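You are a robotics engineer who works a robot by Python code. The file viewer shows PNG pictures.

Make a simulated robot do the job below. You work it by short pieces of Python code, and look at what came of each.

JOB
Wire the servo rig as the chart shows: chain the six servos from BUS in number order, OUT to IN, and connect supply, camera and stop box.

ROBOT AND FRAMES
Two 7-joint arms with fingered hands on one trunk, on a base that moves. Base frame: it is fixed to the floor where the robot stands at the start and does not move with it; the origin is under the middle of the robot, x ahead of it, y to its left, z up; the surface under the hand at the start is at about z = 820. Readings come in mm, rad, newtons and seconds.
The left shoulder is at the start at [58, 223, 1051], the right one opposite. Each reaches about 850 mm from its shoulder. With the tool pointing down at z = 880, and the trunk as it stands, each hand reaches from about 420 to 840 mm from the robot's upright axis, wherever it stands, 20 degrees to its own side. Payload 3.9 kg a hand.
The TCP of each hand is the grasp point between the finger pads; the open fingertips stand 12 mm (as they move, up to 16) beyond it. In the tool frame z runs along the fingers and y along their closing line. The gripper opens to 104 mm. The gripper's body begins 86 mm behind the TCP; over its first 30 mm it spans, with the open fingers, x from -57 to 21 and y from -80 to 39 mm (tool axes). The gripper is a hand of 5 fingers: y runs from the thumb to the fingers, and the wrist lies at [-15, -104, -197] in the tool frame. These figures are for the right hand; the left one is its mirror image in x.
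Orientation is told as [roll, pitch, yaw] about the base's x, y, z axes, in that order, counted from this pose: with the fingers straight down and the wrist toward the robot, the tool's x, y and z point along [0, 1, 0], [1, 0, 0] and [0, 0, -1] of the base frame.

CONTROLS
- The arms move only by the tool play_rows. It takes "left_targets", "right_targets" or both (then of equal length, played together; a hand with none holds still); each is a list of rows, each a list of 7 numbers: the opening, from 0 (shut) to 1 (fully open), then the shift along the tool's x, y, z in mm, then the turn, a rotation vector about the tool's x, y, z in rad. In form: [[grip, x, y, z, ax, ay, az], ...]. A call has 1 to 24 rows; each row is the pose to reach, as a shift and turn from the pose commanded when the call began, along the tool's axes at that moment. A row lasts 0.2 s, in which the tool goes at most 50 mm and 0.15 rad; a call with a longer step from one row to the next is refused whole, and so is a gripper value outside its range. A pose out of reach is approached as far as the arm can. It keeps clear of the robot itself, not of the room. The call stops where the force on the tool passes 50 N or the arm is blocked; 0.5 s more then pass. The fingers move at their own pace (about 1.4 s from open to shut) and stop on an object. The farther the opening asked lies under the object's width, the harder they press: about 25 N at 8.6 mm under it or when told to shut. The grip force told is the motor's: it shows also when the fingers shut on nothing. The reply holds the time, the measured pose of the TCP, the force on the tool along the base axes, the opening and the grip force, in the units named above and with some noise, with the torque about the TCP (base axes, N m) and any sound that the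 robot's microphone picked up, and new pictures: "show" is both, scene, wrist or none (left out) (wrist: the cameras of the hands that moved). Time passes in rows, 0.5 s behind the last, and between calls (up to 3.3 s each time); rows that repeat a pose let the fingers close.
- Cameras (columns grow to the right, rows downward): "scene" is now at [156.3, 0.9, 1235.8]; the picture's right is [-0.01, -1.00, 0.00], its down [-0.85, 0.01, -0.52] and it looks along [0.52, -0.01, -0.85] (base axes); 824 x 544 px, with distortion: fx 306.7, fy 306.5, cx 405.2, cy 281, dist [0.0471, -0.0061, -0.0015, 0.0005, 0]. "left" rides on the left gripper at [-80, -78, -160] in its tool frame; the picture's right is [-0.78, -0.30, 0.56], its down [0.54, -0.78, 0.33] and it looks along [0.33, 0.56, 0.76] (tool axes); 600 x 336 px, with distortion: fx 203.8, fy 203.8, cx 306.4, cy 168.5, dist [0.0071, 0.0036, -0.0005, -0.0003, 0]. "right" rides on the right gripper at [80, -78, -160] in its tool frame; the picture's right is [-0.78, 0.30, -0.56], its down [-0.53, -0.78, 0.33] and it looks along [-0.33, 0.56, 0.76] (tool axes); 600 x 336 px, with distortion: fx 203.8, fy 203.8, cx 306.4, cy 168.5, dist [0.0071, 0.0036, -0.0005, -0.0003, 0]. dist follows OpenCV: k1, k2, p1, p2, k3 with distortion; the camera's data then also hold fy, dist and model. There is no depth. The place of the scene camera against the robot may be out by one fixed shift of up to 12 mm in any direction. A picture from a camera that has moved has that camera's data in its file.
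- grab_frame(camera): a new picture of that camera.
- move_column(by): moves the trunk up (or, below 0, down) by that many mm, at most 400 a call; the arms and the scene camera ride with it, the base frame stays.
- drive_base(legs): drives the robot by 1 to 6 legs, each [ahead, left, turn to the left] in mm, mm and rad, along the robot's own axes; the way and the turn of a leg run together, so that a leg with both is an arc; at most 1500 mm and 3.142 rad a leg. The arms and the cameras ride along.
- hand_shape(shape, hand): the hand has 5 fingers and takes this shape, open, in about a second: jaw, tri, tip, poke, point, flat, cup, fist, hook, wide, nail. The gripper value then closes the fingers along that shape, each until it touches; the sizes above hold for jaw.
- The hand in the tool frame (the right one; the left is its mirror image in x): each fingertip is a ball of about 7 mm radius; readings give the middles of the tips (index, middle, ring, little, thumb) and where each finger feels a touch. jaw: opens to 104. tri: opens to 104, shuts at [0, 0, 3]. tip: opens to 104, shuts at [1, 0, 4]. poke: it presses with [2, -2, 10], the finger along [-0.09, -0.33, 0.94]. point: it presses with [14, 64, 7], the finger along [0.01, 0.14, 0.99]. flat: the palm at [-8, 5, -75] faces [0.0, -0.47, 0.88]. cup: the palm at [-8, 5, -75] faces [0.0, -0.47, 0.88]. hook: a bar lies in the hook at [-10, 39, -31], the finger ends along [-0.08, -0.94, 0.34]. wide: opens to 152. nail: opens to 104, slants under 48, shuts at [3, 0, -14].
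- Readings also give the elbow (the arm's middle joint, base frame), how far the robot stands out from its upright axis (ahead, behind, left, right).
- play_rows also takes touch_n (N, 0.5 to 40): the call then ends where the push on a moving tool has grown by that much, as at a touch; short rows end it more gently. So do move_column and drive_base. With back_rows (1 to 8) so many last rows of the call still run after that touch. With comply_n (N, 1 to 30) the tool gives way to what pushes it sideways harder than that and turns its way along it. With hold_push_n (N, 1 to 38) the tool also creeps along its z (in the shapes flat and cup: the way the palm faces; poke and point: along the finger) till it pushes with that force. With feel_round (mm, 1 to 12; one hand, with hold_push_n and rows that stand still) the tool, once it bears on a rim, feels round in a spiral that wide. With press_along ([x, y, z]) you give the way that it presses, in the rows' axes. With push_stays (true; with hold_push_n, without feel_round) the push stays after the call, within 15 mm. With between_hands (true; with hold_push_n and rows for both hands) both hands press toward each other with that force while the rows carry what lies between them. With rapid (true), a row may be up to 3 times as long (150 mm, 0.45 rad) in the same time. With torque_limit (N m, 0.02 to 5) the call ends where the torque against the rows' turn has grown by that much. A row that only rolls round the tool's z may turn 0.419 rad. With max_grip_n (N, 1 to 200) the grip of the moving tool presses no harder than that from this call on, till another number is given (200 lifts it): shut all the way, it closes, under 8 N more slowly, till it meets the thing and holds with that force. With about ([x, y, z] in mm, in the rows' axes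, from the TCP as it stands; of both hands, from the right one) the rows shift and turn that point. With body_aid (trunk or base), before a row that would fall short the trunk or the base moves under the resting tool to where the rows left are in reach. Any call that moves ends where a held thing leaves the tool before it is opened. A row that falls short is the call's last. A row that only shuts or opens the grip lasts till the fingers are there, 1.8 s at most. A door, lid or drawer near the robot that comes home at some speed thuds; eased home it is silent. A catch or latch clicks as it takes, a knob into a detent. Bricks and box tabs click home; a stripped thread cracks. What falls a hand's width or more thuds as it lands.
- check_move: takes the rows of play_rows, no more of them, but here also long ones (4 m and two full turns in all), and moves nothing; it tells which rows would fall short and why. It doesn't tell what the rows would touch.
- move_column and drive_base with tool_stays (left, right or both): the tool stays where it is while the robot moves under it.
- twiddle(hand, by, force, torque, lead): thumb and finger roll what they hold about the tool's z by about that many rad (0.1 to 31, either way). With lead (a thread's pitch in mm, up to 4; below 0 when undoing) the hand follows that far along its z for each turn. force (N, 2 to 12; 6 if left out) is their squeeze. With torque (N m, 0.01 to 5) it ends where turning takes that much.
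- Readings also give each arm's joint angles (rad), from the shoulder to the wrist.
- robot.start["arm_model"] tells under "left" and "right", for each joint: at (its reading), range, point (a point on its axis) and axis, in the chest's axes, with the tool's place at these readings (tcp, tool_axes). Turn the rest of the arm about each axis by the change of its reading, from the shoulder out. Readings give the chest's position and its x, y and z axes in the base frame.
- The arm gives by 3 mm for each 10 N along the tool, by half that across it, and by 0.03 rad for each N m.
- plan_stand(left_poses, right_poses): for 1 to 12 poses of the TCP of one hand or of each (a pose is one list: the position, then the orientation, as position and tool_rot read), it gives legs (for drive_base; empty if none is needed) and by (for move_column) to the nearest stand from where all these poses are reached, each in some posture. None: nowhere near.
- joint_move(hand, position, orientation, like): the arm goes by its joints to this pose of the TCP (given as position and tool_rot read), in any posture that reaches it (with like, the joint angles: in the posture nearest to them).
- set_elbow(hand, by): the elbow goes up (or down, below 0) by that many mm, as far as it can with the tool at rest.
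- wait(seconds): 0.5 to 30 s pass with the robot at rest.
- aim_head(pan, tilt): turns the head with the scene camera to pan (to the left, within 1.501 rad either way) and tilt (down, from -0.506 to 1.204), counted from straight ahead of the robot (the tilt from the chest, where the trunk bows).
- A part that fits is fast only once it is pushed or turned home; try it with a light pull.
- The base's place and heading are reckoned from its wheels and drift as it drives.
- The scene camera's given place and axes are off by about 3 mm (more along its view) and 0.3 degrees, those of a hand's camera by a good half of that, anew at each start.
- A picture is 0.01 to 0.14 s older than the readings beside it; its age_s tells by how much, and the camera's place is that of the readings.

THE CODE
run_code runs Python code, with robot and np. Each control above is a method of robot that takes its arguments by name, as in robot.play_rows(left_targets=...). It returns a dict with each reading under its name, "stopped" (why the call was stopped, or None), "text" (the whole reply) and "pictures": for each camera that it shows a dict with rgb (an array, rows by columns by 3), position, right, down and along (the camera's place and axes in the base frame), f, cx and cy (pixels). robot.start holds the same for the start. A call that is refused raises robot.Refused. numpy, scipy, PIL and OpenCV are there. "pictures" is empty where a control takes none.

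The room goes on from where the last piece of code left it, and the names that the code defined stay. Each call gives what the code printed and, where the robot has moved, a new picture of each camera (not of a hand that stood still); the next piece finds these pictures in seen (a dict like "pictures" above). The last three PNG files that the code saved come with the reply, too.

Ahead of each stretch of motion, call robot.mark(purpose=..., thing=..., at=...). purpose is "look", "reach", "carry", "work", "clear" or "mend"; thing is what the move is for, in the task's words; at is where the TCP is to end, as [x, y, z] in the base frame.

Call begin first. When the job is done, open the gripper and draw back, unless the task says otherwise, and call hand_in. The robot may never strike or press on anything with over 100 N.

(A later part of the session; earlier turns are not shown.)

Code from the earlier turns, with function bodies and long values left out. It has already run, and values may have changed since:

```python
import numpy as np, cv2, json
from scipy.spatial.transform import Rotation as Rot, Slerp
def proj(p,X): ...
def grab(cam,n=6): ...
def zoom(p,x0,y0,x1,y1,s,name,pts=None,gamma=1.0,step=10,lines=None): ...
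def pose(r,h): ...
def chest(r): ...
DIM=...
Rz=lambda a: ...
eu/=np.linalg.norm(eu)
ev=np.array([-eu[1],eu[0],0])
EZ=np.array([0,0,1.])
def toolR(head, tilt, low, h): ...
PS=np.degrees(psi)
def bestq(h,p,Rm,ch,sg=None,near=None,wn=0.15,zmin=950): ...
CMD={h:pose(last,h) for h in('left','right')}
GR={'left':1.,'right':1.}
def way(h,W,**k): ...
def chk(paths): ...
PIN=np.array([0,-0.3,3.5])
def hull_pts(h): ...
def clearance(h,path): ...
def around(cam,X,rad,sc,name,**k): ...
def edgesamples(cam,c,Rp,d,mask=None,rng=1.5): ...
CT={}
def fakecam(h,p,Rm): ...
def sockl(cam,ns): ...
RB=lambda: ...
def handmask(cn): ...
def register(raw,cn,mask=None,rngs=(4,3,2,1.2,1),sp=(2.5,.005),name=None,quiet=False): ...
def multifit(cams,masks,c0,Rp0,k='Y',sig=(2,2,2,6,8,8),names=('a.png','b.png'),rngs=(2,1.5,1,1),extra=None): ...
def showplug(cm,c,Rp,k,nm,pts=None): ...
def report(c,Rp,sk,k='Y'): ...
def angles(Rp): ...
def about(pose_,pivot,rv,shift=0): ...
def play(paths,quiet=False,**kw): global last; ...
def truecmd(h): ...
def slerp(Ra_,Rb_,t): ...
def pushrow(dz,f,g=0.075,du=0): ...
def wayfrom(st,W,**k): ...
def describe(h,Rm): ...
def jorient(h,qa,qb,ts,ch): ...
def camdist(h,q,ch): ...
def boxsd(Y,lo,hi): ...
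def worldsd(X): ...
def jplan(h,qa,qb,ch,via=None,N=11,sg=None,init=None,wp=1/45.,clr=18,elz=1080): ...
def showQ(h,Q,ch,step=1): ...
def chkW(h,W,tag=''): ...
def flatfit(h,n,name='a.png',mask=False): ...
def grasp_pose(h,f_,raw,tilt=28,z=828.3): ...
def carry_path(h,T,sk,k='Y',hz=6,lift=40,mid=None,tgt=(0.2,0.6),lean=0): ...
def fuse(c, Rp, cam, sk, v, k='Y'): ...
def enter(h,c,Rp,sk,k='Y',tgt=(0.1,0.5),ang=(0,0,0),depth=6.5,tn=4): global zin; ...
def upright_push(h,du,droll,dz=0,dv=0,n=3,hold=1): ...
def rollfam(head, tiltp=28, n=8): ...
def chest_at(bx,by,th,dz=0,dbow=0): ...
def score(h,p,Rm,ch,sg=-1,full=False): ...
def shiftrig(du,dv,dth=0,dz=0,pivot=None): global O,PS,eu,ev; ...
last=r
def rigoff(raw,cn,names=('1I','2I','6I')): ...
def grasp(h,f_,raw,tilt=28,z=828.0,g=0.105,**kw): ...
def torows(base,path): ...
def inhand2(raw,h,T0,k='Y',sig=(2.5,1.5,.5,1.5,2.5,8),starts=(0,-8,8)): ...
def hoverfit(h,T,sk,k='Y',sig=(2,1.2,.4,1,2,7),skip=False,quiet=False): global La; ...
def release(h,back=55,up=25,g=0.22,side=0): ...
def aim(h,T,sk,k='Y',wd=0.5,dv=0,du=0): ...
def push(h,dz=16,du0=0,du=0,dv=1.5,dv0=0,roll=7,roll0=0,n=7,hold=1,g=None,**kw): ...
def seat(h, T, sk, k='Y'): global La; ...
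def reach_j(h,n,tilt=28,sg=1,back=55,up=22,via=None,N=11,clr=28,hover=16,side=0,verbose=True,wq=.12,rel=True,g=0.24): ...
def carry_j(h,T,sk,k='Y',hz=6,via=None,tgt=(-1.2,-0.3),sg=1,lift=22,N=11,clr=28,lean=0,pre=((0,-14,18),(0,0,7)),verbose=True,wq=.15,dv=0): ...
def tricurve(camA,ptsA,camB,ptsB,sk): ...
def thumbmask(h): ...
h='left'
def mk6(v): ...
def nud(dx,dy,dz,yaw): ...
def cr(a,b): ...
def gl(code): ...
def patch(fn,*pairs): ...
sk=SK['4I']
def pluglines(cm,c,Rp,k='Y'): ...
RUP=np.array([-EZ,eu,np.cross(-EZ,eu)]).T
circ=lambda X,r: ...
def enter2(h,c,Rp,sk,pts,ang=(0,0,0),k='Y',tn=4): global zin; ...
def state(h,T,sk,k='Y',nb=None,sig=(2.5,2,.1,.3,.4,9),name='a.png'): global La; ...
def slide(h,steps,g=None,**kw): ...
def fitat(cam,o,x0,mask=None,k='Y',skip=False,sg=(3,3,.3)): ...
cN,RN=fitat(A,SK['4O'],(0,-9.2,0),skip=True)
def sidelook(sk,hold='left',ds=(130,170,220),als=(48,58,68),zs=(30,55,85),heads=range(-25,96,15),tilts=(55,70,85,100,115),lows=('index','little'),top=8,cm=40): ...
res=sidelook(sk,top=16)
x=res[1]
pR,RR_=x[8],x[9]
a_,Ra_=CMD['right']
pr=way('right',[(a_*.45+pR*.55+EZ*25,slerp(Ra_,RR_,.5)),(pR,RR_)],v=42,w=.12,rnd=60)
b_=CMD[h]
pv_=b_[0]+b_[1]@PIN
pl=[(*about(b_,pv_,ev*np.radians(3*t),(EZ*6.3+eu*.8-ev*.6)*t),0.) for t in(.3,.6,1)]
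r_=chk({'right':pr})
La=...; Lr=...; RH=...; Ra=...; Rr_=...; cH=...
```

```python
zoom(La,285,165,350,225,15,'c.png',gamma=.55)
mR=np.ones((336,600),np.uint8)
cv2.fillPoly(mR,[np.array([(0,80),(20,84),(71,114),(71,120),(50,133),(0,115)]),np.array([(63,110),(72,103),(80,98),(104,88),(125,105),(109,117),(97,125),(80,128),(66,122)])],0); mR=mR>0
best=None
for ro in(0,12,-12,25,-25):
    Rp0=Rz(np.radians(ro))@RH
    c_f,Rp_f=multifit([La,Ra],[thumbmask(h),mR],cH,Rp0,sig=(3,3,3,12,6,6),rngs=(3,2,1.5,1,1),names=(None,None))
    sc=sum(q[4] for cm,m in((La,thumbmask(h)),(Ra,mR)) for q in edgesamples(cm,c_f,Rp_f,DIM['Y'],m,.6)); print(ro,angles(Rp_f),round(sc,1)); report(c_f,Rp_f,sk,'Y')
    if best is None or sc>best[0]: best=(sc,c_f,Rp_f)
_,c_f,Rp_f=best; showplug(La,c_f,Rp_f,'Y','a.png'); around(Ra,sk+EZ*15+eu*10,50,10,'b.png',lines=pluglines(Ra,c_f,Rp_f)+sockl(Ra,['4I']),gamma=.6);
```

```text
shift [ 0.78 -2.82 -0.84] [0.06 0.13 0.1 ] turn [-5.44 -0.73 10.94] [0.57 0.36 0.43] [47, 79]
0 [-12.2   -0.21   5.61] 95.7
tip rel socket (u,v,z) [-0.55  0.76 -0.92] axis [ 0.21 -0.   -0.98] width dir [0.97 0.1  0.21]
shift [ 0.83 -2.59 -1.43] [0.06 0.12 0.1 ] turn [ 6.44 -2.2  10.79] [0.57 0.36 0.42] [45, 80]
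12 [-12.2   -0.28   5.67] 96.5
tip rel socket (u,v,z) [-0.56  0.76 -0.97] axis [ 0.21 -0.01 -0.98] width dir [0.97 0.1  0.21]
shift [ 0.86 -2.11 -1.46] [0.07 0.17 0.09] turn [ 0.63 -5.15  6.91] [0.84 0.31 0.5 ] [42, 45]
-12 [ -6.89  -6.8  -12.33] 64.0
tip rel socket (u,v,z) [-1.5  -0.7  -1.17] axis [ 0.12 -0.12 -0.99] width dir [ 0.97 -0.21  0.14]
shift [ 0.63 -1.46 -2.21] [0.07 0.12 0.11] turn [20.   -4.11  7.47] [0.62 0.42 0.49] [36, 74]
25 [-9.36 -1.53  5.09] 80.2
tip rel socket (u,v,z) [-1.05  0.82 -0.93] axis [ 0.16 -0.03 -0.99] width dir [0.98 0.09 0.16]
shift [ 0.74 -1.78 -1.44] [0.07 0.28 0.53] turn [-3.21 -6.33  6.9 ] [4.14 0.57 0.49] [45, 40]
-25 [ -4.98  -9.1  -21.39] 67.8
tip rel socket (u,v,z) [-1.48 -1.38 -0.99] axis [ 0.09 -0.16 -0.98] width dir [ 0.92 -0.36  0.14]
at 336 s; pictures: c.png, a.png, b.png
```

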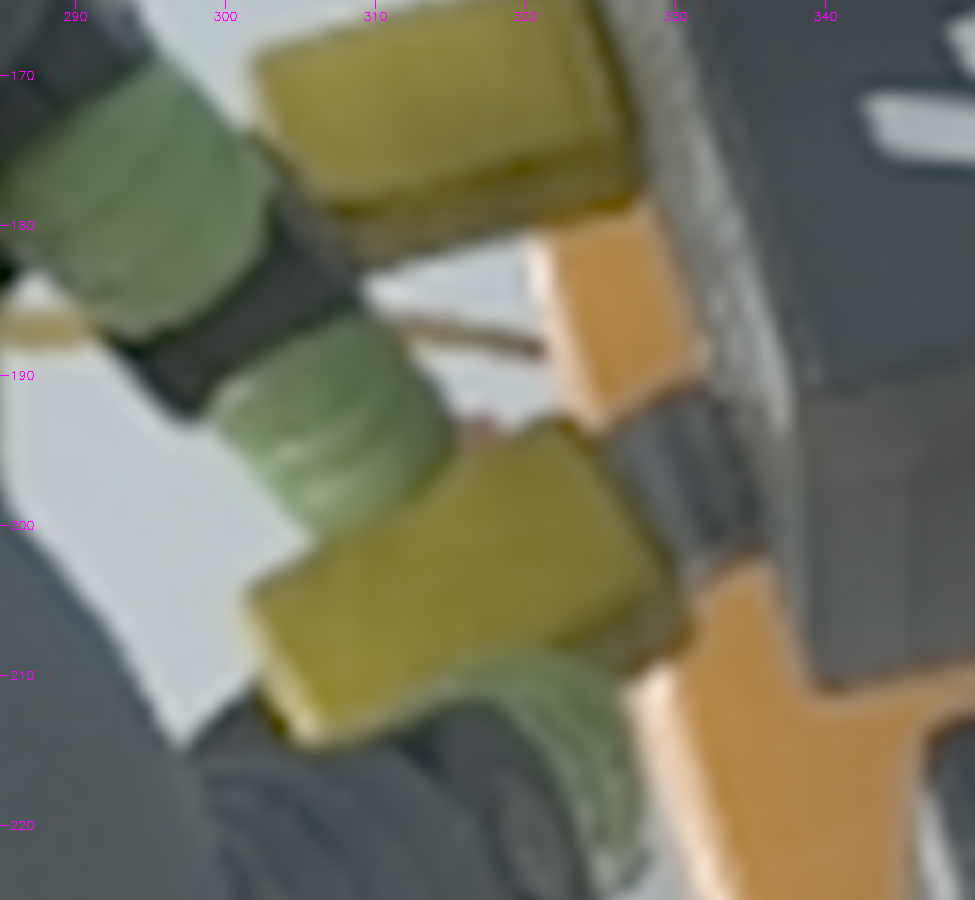

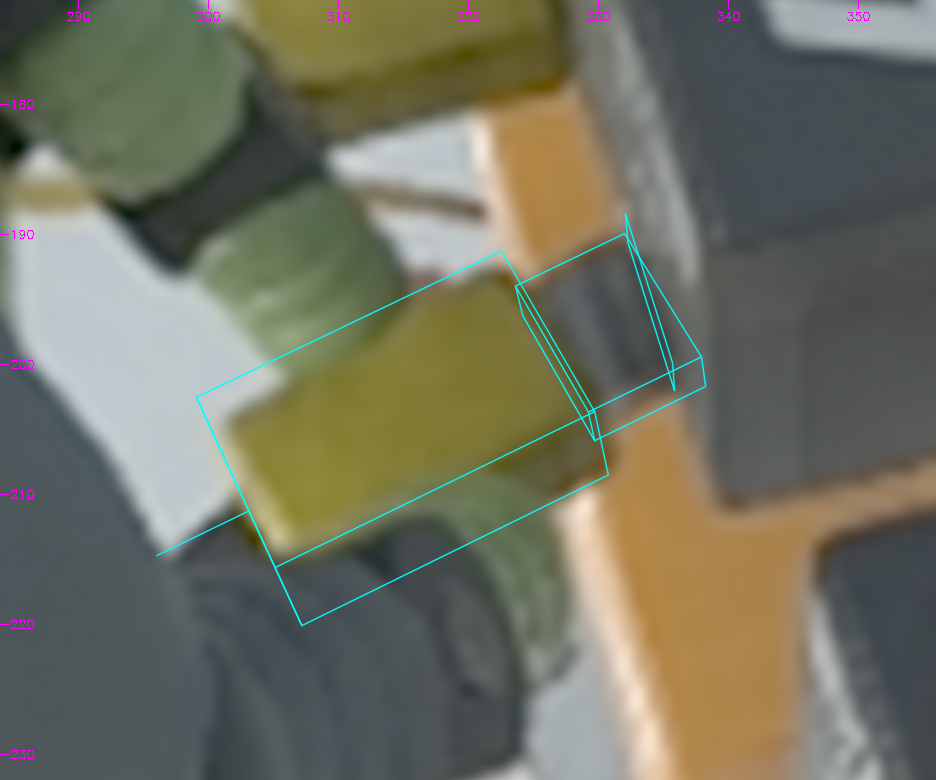

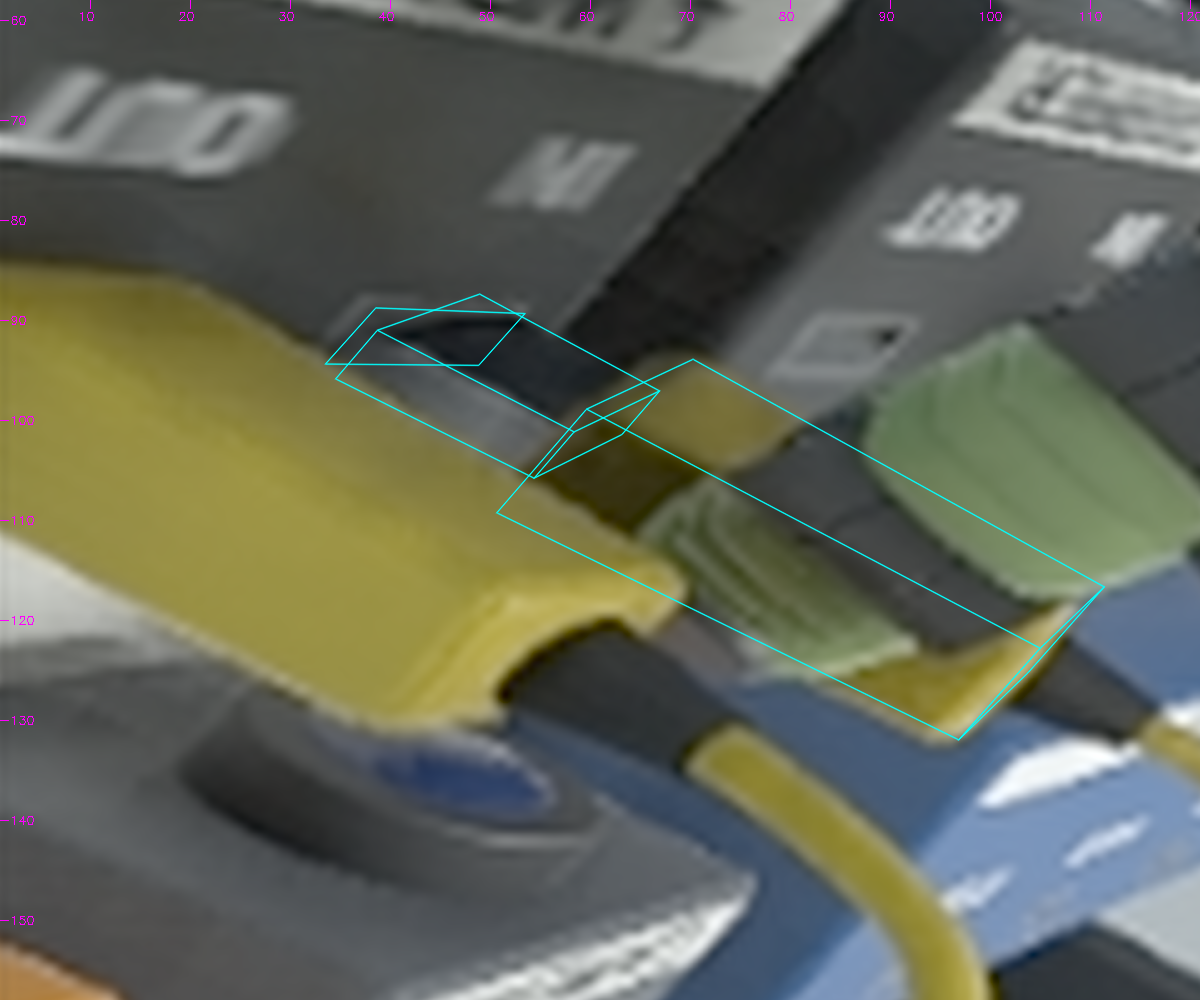

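```python
def plugR(lean,pitch,roll): return Rot.from_rotvec(eu*np.radians(pitch)).as_matrix()@Rot.from_rotvec(ev*np.radians(lean)).as_matrix()@Rz(np.radians(roll))@RUP
import io,contextlib
def fit2(cams,masks,tip0,starts,k='Y',sig=(3,3,3,12,6,8)):
    d=DIM[k]; best=None
    for le,pi,ro in starts:
        Rp0=plugR(le,pi,ro); c0_=tip0-Rp0[:,0]*(d['L']/2+d['nl'])
        with contextlib.redirect_stdout(io.StringIO()):
            try: c_f,Rp_f=multifit(cams,masks,c0_,Rp0,k=k,sig=sig,rngs=(2.5,2,1.5,1,1),names=())
            except Exception as e: continue
        sc=[sum(q[4] for q in edgesamples(cm,c_f,Rp_f,d,m,.6)) for cm,m in zip(cams,masks)]
        print((le,pi,ro),'->',angles(Rp_f),RB()@(c_f+Rp_f[:,0]*(d['L']/2+d['nl'])-sk),np.round(sc))
        if best is None or sum(sc)>best[0]: best=(sum(sc),c_f,Rp_f)
    return best[1:]
c_f,Rp_f=fit2([La,Ra],[thumbmask(h),mR],sk+np.array([0,.7,-1])@RB(),[(-17,0,6),(-17,0,14),(-20,0,10),(-15,0,20)])
showplug(La,c_f,Rp_f,'Y','a.png'); around(Ra,sk+EZ*15+eu*10,50,10,'b.png',lines=pluglines(Ra,c_f,Rp_f)+sockl(Ra,['4I']),gamma=.6);
pm,Rm=pose(last,h); print('hand',describe(h,Rm))
```

```text
(-17, 0, 6) -> [-13.1   -0.8    5.68] [-0.5   0.68 -0.76] [33. 65.]
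(-17, 0, 14) -> [-15.39  -4.47   6.05] [-0.07  0.29 -0.87] [37. 43.]
(-20, 0, 10) -> [-15.36  -4.44   5.73] [-0.08  0.32 -0.85] [36. 45.]
(-15, 0, 20) -> [-15.38  -4.51   7.06] [-0.1   0.19 -0.87] [37. 44.]
hand nose head  -66 elev  -84 | z head   10 tilt   63 | y head  -76 elev   5
at 336 s; pictures: a.png, b.png
```

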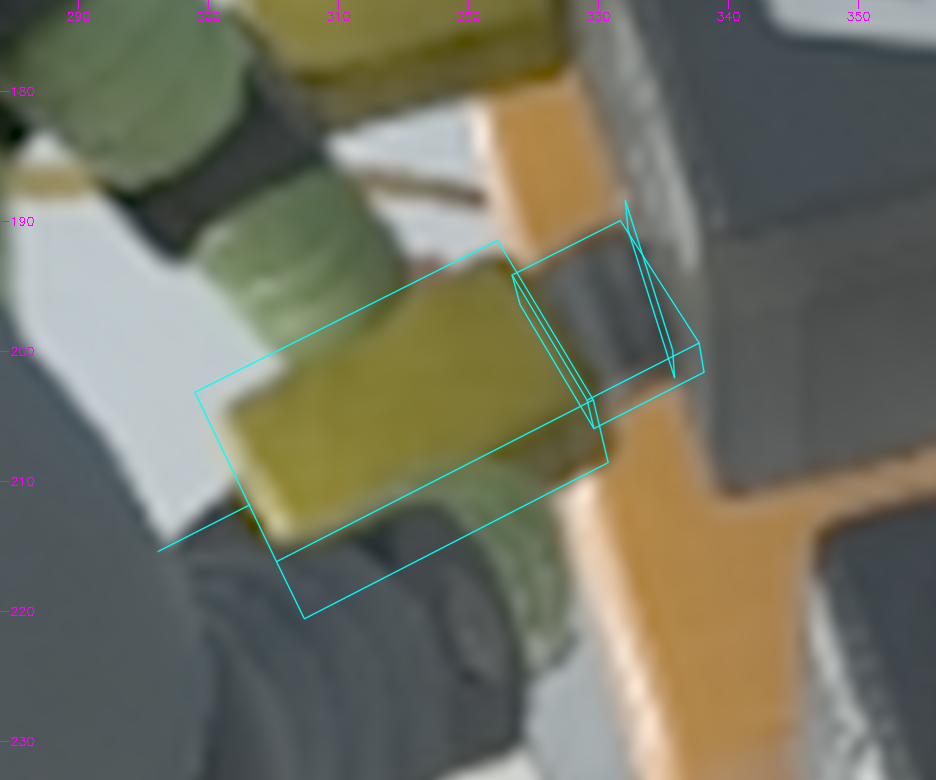

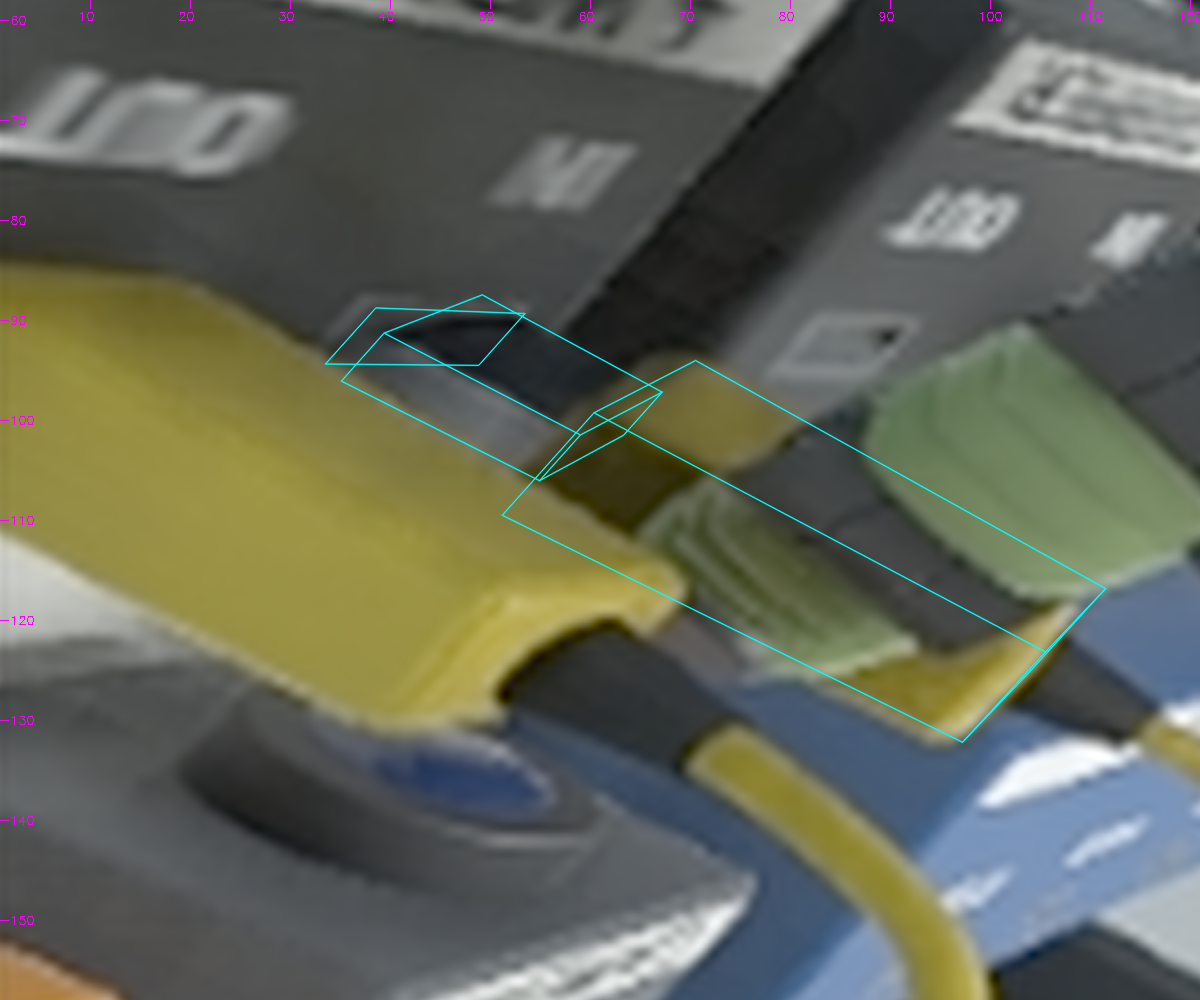

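```python
def both(hh='left'):
    global La,Ra,Lr,Rr_
    Lr=grab('left',8); Rr_=grab('right',8); La=register(Lr,'left',sp=(1.5,.003) if hh=='left' else (3,.005),quiet=True); Ra=register(Rr_,'right',rngs=(3,2,1.2,1),sp=(3,.005),quiet=True)
both()
c_f,Rp_f=fit2([La,Ra],[thumbmask(h),mR],sk+np.array([0,.7,-1])@RB(),[(-13,0,6),(-17,0,6),(-17,0,14),(-20,0,10)])
showplug(La,c_f,Rp_f,'Y','a.png'); around(Ra,sk+EZ*15+eu*10,50,10,'b.png',lines=pluglines(Ra,c_f,Rp_f)+sockl(Ra,['4I']),gamma=.6);
r=robot.grab_frame(camera='left'); print({k:v for k,v in r.items() if k.startswith('left')})
```

```text
(-13, 0, 6) -> [-12.36  -2.79   5.32] [-0.54  0.59 -0.81] [31. 58.]
(-17, 0, 6) -> [-13.33  -0.75   5.74] [-0.49  0.7  -0.84] [37. 66.]
(-17, 0, 14) -> [-15.35  -4.53   6.5 ] [-0.19  0.26 -0.88] [35. 44.]
(-20, 0, 10) -> [-15.4   -4.57   6.88] [-0.18  0.22 -0.89] [37. 44.]
{}
at 336 s; pictures: a.png, b.png
```

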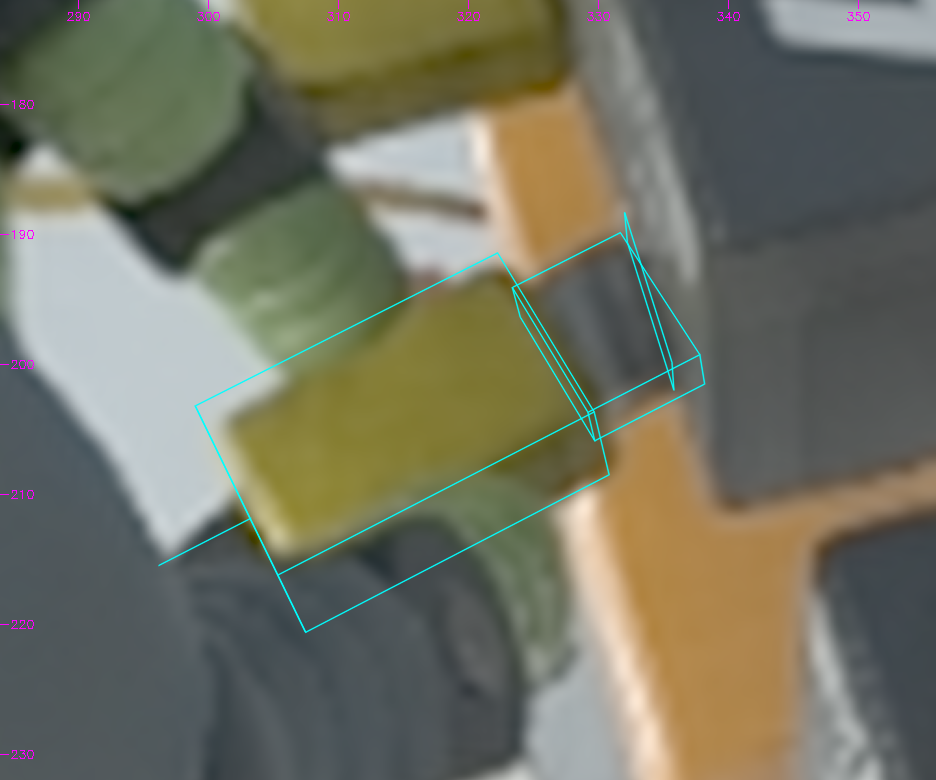

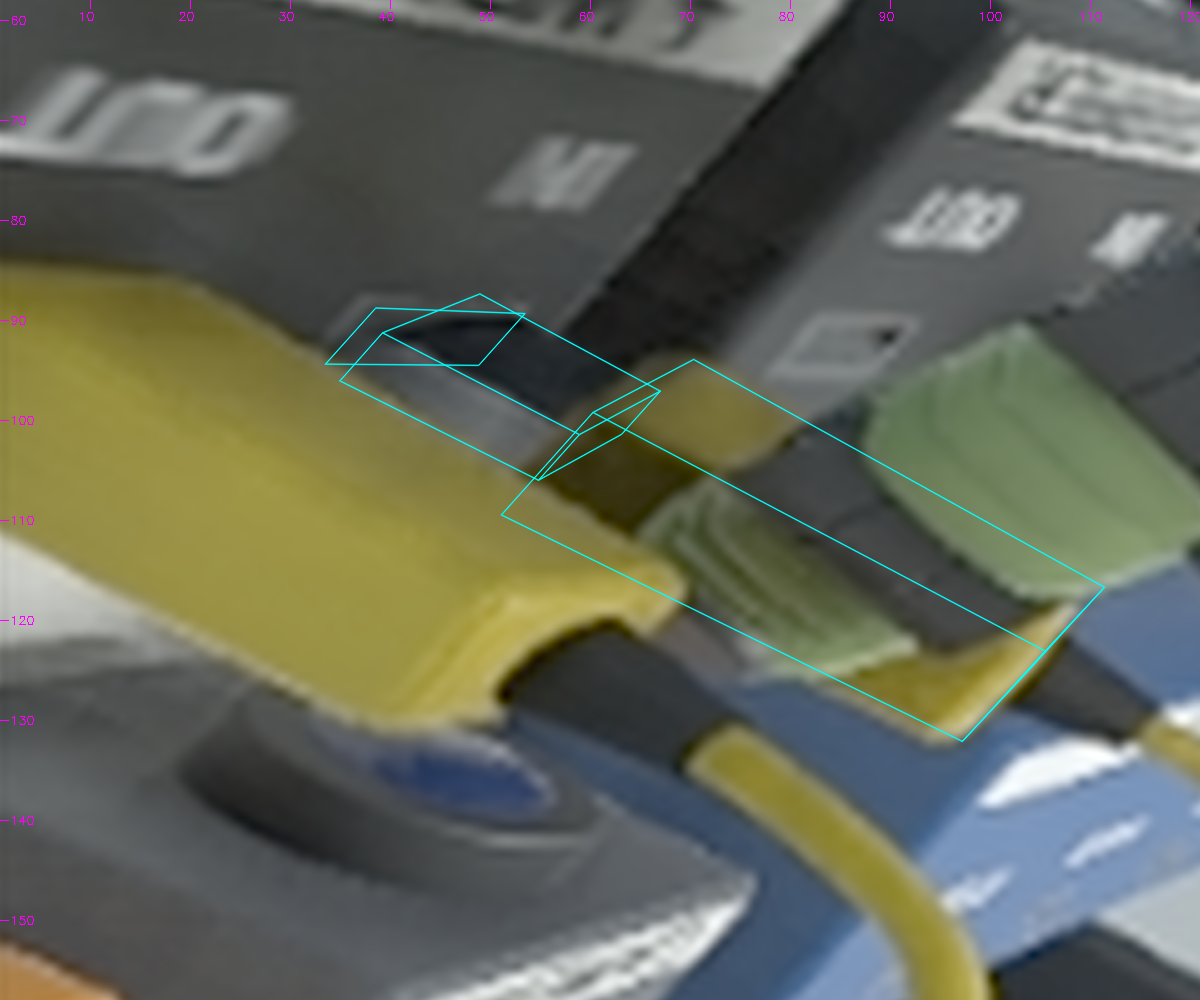

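```python
CMD[h]=(truecmd(h),CMD[h][1]); b_=CMD[h]; print('cmd-meas',RB()@(b_[0]-pose(last,h)[0]))
pv_=sk-eu*5.5
rows=[(*about(b_,pv_,EZ*np.radians(-7*t),eu*du_+EZ*dz_+ev*.3*t),0.) for t,du_,dz_ in((.35,.5,.3),(.7,1.2,.3),(1,2,0),(1,3,-.5),(1,3.5,-1),(1,3.5,-1))]
robot.mark(purpose='work',thing='yellow lead plug into servo 4 IN',at=(sk+EZ*17).tolist())
play({h:rows},max_grip_n=12)
both(); c_f,Rp_f=fit2([La,Ra],[thumbmask(h),mR],sk+np.array([0,.3,-1])@RB(),[(-10,0,0),(-5,0,0),(0,0,0),(-5,0,5)])
showplug(La,c_f,Rp_f,'Y','a.png'); around(Ra,sk+EZ*15+eu*10,50,10,'b.png',lines=pluglines(Ra,c_f,Rp_f)+sockl(Ra,['4I']),gamma=.6);
```

```text
cmd-meas [ 2.57 -0.79 -0.72]
t 337.1 stopped None
  left [676.6 -35.  888.6] dcmd [-0.93  2.02 -1.08] drot [ 0.04 -0.11  0.19] F [0.6, 0.3, 2.4] T [0.0, -0.02, 0.0] w 13.8 gf 5.6 q [ 1.11  1.21 -0.98  1.73  1.8  -0.37 -1.66] 
    tips [-1.4, 11.9, 3.7] [-1.0, -15.2, 3.3]
   left_touch [[-0.7, 6.9, 3.8], None, None, None, [0.5, -8.9, 2.6]]
   left joints allow a turn about the tool's z of [1.745, -3.665]
(-10, 0, 0) -> [-11.13  -1.97  -1.51] [ 0.92  0.45 -1.73] [31. 50.]
(-5, 0, 0) -> [-11.11  -1.89  -1.5 ] [ 0.91  0.47 -1.74] [31. 50.]
(0, 0, 0) -> [-11.01  -1.82  -1.5 ] [ 0.85  0.48 -1.72] [31. 52.]
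(-5, 0, 5) -> [-11.08  -1.97  -1.58] [ 0.89  0.47 -1.74] [31. 51.]
at 337 s; pictures: scene, left, a.png, b.png
```

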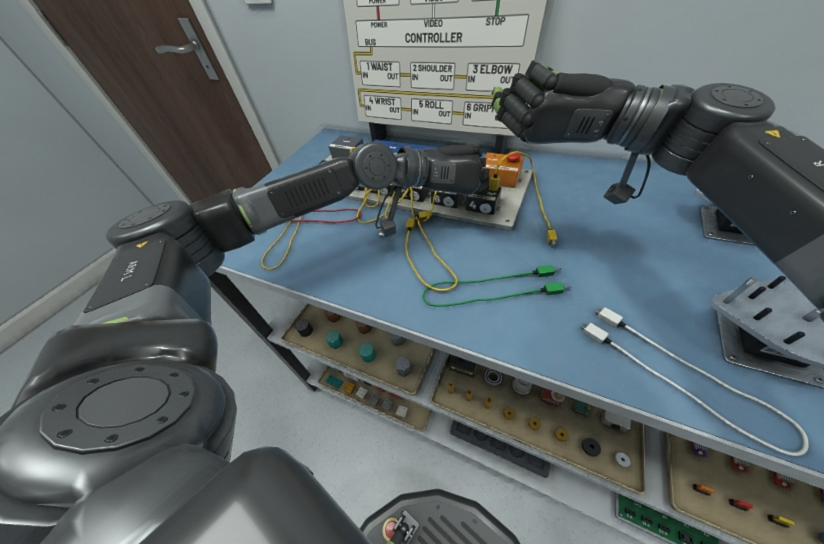

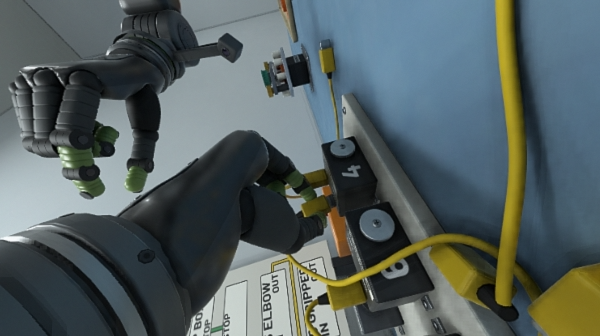

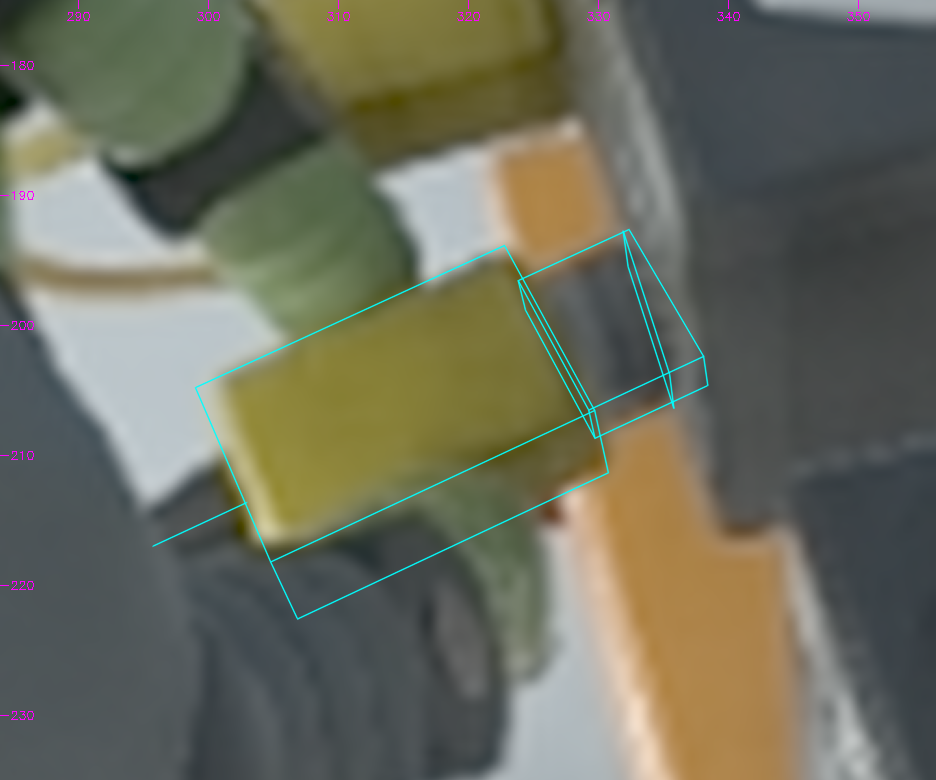

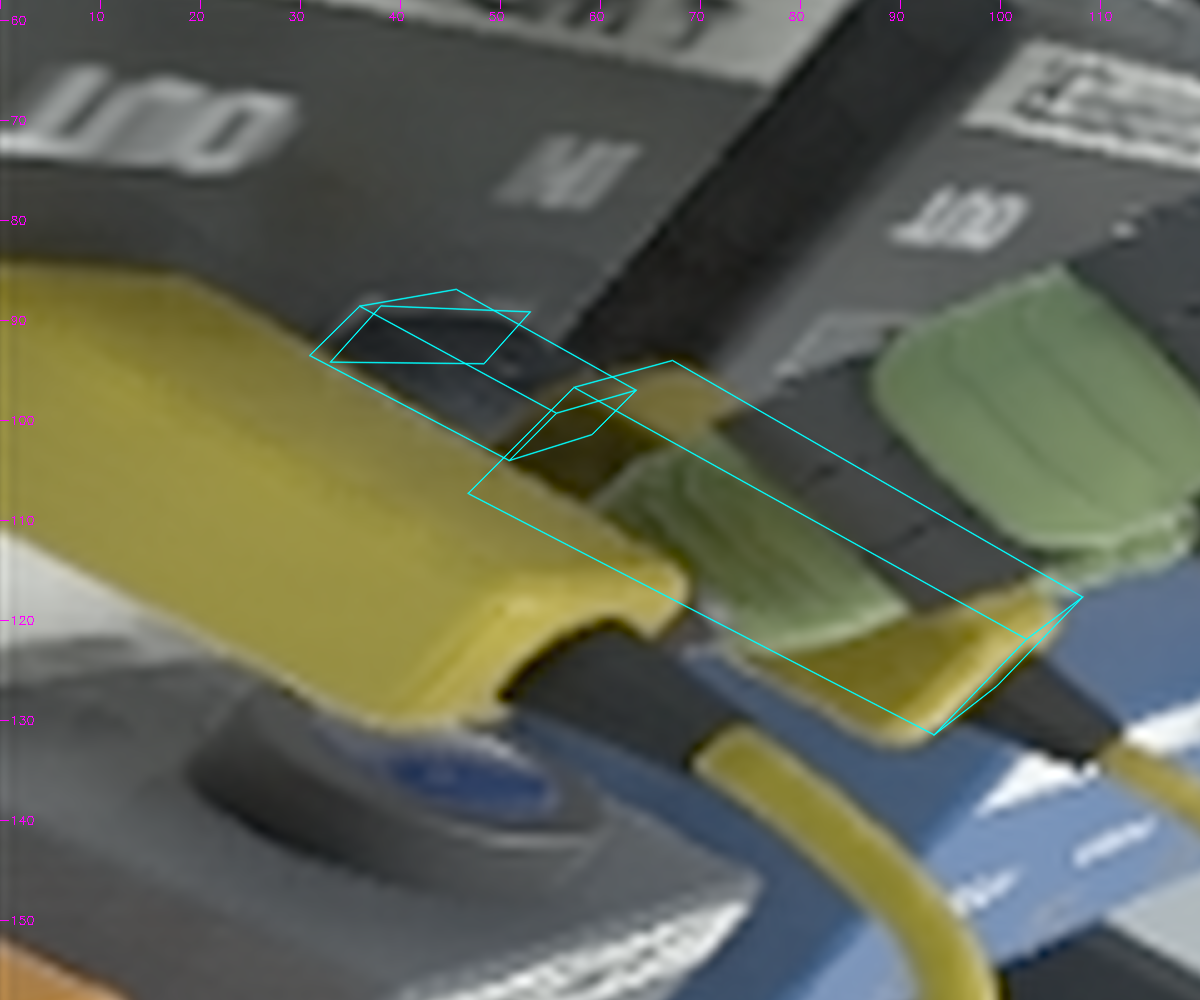

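```python
push(h,dz=7,du0=1.2,du=0.8,dv=0.2,dv0=-0.3,roll=3,n=4,hold=1,max_grip_n=13)
both(); c_f,Rp_f=fit2([La,Ra],[thumbmask(h),mR],sk+np.array([0,.3,-3.5])@RB(),[(-8,-2,0),(-4,-2,0),(0,-2,0)])
showplug(La,c_f,Rp_f,'Y','a.png'); around(Ra,sk+EZ*15+eu*10,50,10,'b.png',lines=pluglines(Ra,c_f,Rp_f)+sockl(Ra,['4I']),gamma=.6);
```

```text
t 338.4 stopped None
  left [677.1 -35.6 885.8] dcmd [-0.89  3.08  3.04] drot [ 0.07 -0.41  0.35] F [-2.1, 0.5, 8.3] T [0.02, 0.0, 0.03] w 13.8 gf 12.9 q [ 1.05  1.2  -0.93  1.71  1.9  -0.34 -1.75] 
    tips [-1.4, 11.9, 3.7] [1.0, -12.5, 2.3]
   left_touch [[-1.1, 8.5, 3.4], None, None, None, [1.5, -7.7, 3.1]]
   left joints allow a turn about the tool's z of [1.92, -4.014]
(-8, -2, 0) -> [-5.89 -2.03 -2.84] [ 0.88  0.14 -2.5 ] [33. 35.]
(-4, -2, 0) -> [-2.71 -6.84 -4.93] [ 0.44 -0.7  -2.65] [39. 44.]
(0, -2, 0) -> [-2.65 -6.81 -5.23] [ 0.46 -0.64 -2.65] [39. 41.]
at 338 s; pictures: scene, a.png, b.png
```

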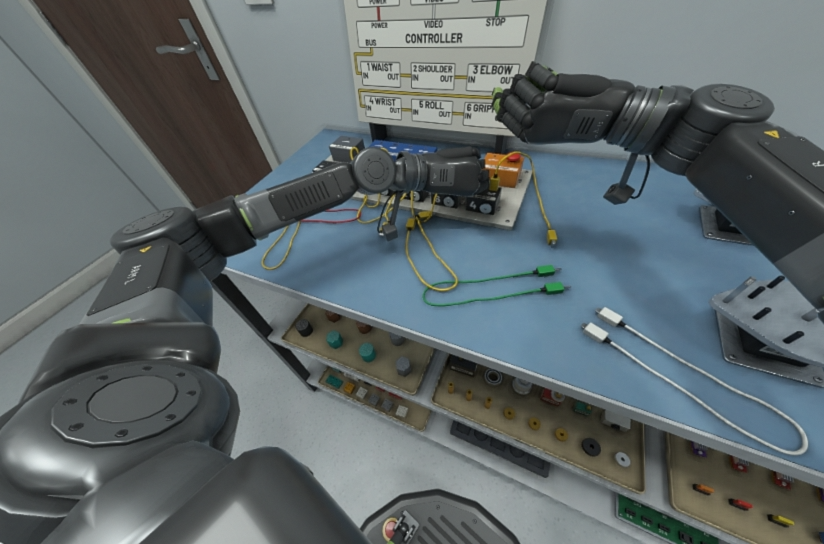

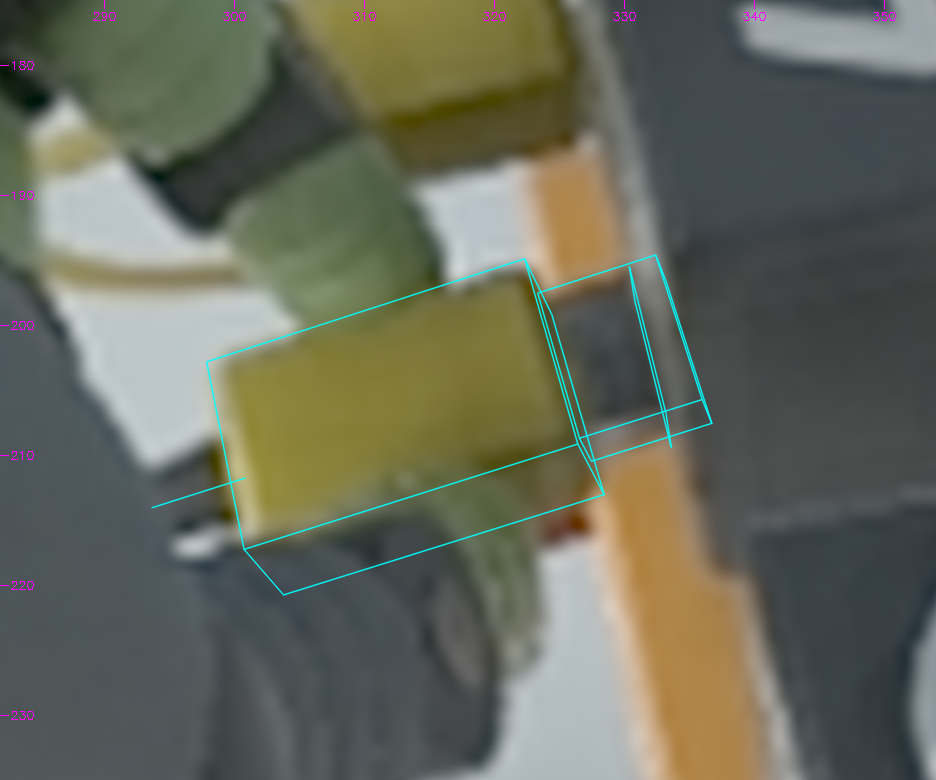

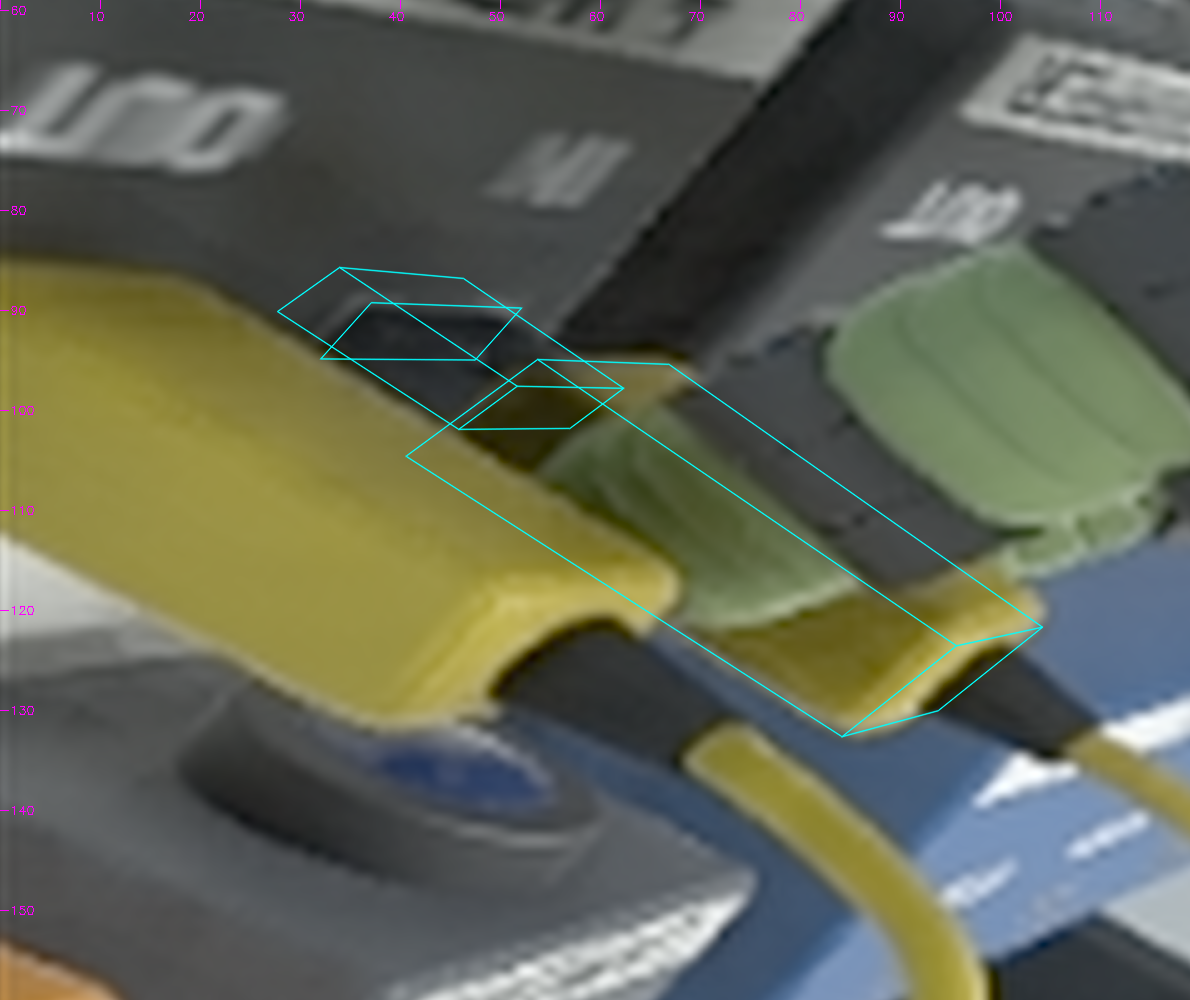

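```python
def adjust(h,du=0,dv=0,dz=0,yaw=0,roll=0,n=4,hold=1,g=None,lead=.6,**kw):
    # sideways part and yaw come first, the push (dz down) builds up over the rows; roll>0 puts the thumb side down
    CMD[h]=(truecmd(h),CMD[h][1]); b=CMD[h]; pv=b[0]+b[1]@PIN; s_=1 if h=='right' else -1; rows=[]
    for t in np.linspace(0,1,n+1)[1:]:
        e=min(1,t/lead); rows.append((*about(b,pv,EZ*np.radians(yaw*e)+ev*s_*np.radians(roll*t),eu*du*e+ev*dv*e-EZ*dz*t),GR[h] if g is None else g))
    return play({h:rows+[rows[-1]]*hold},**kw)
adjust(h,du=-.3,dv=-2.6,dz=3,yaw=2,roll=1.5,n=5)
both(); c_f,Rp_f=fit2([La,Ra],[thumbmask(h),mR],sk+np.array([0,0,-4])@RB(),[(-4,-2,-2),(0,-2,0),(-3,0,0)])
showplug(La,c_f,Rp_f,'Y','a.png'); around(Ra,sk+EZ*15+eu*10,50,10,'b.png',lines=pluglines(Ra,c_f,Rp_f)+sockl(Ra,['4I']),gamma=.6);
```

```text
t 339.6 stopped None
  left [674.2 -36.7 884.2] dcmd [-0.94  2.08  4.43] drot [ 0.34 -0.55  0.48] F [-0.9, 1.5, 8.9] T [0.04, -0.08, -0.03] w 13.7 gf 13.2 q [ 1.08  1.22 -1.    1.74  1.85 -0.25 -1.66] 
    tips [-1.4, 11.9, 3.7] [2.5, -13.3, 1.7]
   left_touch [[-0.1, 7.8, 3.6], None, None, None, [1.1, -7.9, 3.1]]
   left joints allow a turn about the tool's z of [3.84, -6.283]
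(-4, -2, -2) -> [-4.89  3.42 -7.05] [ 0.1   0.59 -5.21] [25. 23.]
(0, -2, 0) -> [-3.5   0.7  -7.41] [-0.06  0.17 -5.45] [25. 21.]
(-3, 0, 0) -> [-4.4   2.87 -7.87] [-0.01  0.42 -5.39] [26. 24.]
at 340 s; pictures: scene, a.png, b.png
```

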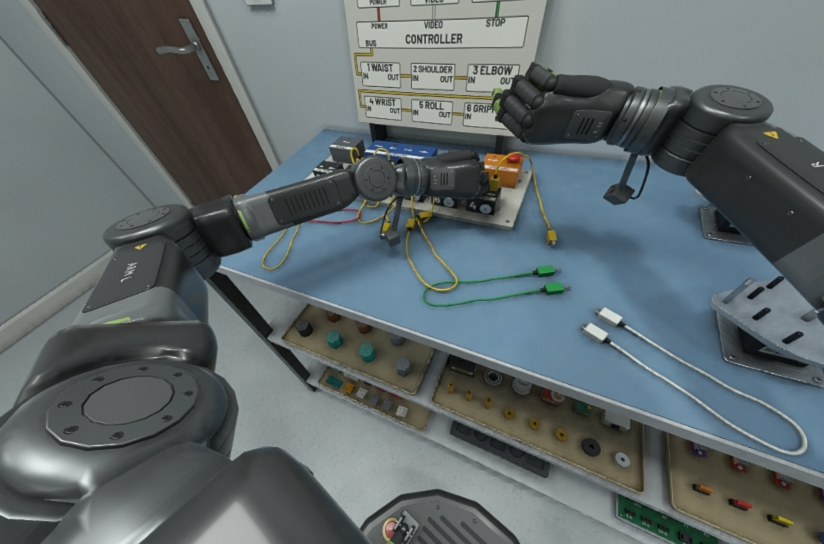

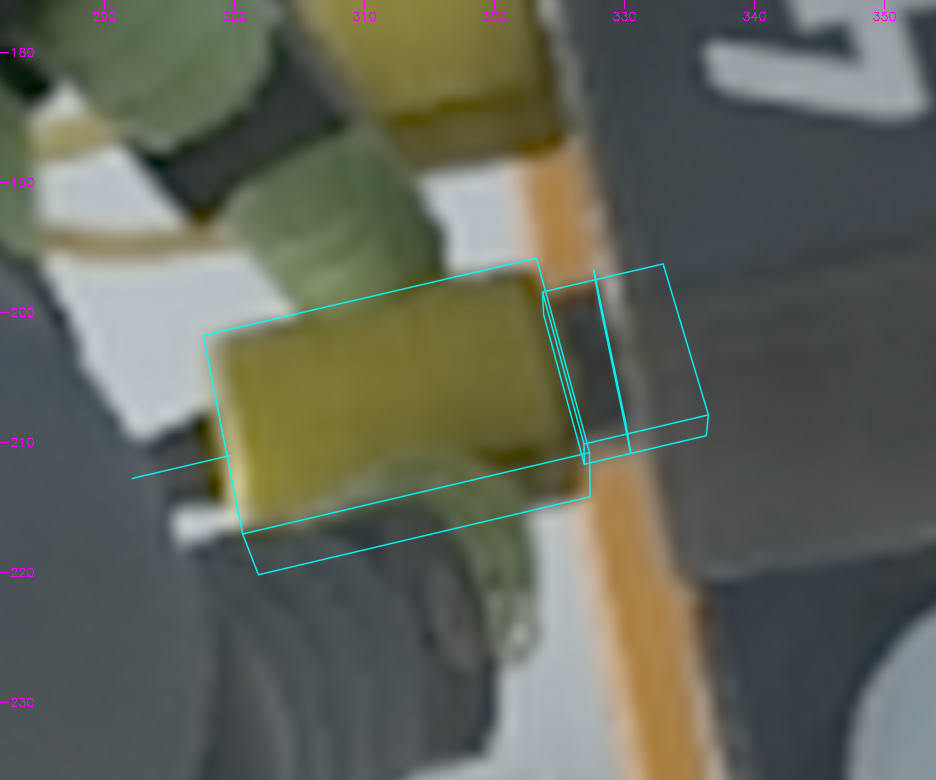

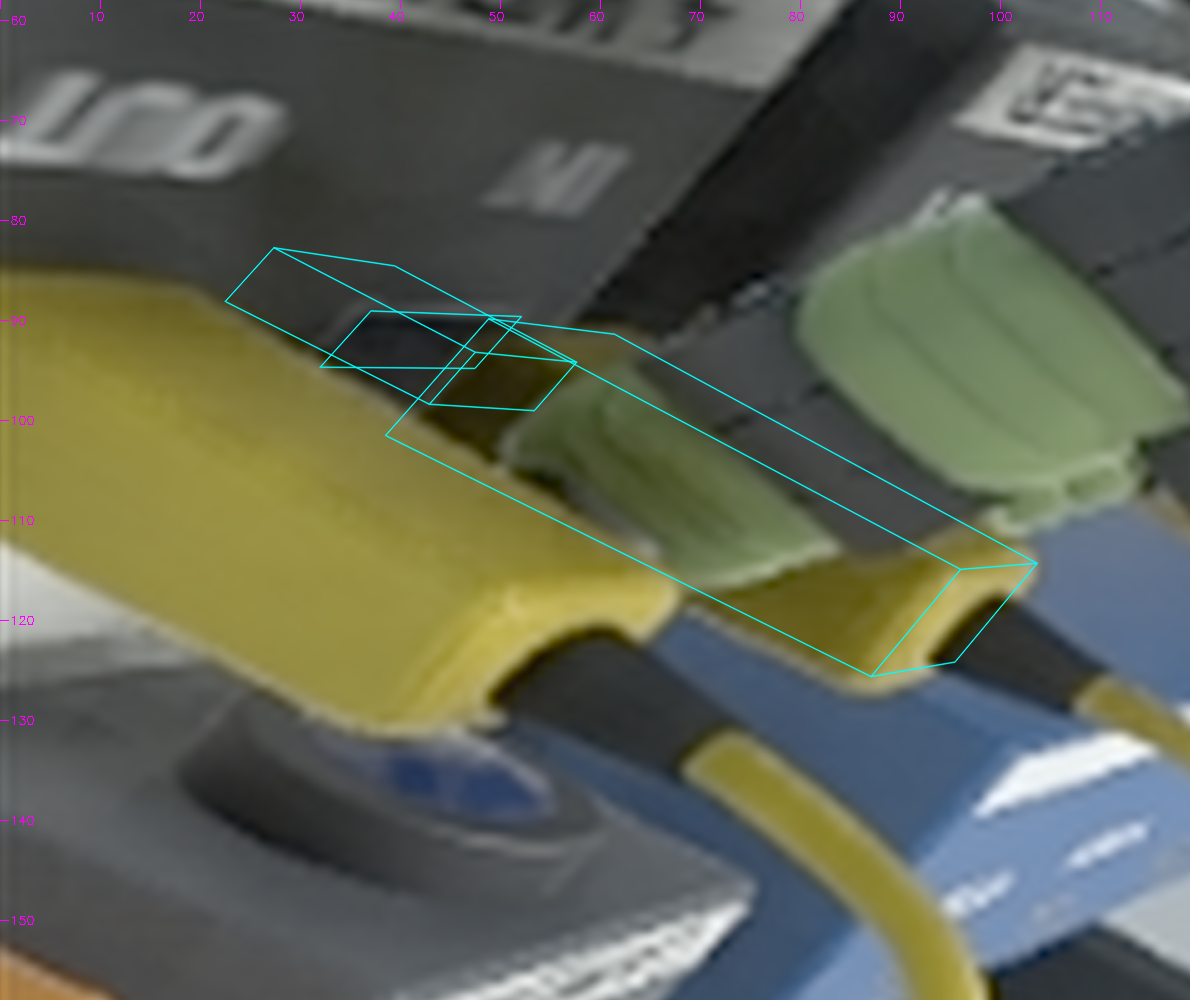

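```python
adjust(h,du=0.3,dv=0.6,dz=5.5,yaw=1,roll=2,n=4,max_grip_n=14)
print(last.get('sound'),[l for l in last['text'].split('\n') if 'sound' in l or 'heard' in l])
both(); cH,RH=fitat(La,sk,(-.3,-7.5,-.04),mask=thumbmask(h),skip=True)
showplug(La,cH,RH,'Y','a.png'); around(Ra,sk+EZ*15+eu*10,50,10,'b.png',lines=pluglines(Ra,cH,RH)+sockl(Ra,['4I']),gamma=.6);
```

```text
t 340.8 stopped None
  left [675.1 -37.7 880.9] dcmd [-0.65  1.52  7.01] drot [ 0.14 -0.75  0.26] F [-1.4, 1.9, 11.0] T [0.06, -0.04, 0.03] w 13.7 gf 13.6 q [ 1.03  1.22 -0.96  1.74  1.91 -0.21 -1.72] 
    tips [-1.4, 11.9, 3.7] [2.5, -13.3, 1.7]
   left_touch [[0.1, 7.6, 3.5], None, None, None, [1.3, -8.0, 3.0]]
   left joints allow a turn about the tool's z of [3.84, -6.283]
   heard snap
None ['heard: snap']
tip u,z [ 0.88 -8.11] lean -4.2 sd [0.44 0.11 0.02] 28
at 341 s; pictures: scene, left, a.png, b.png
```

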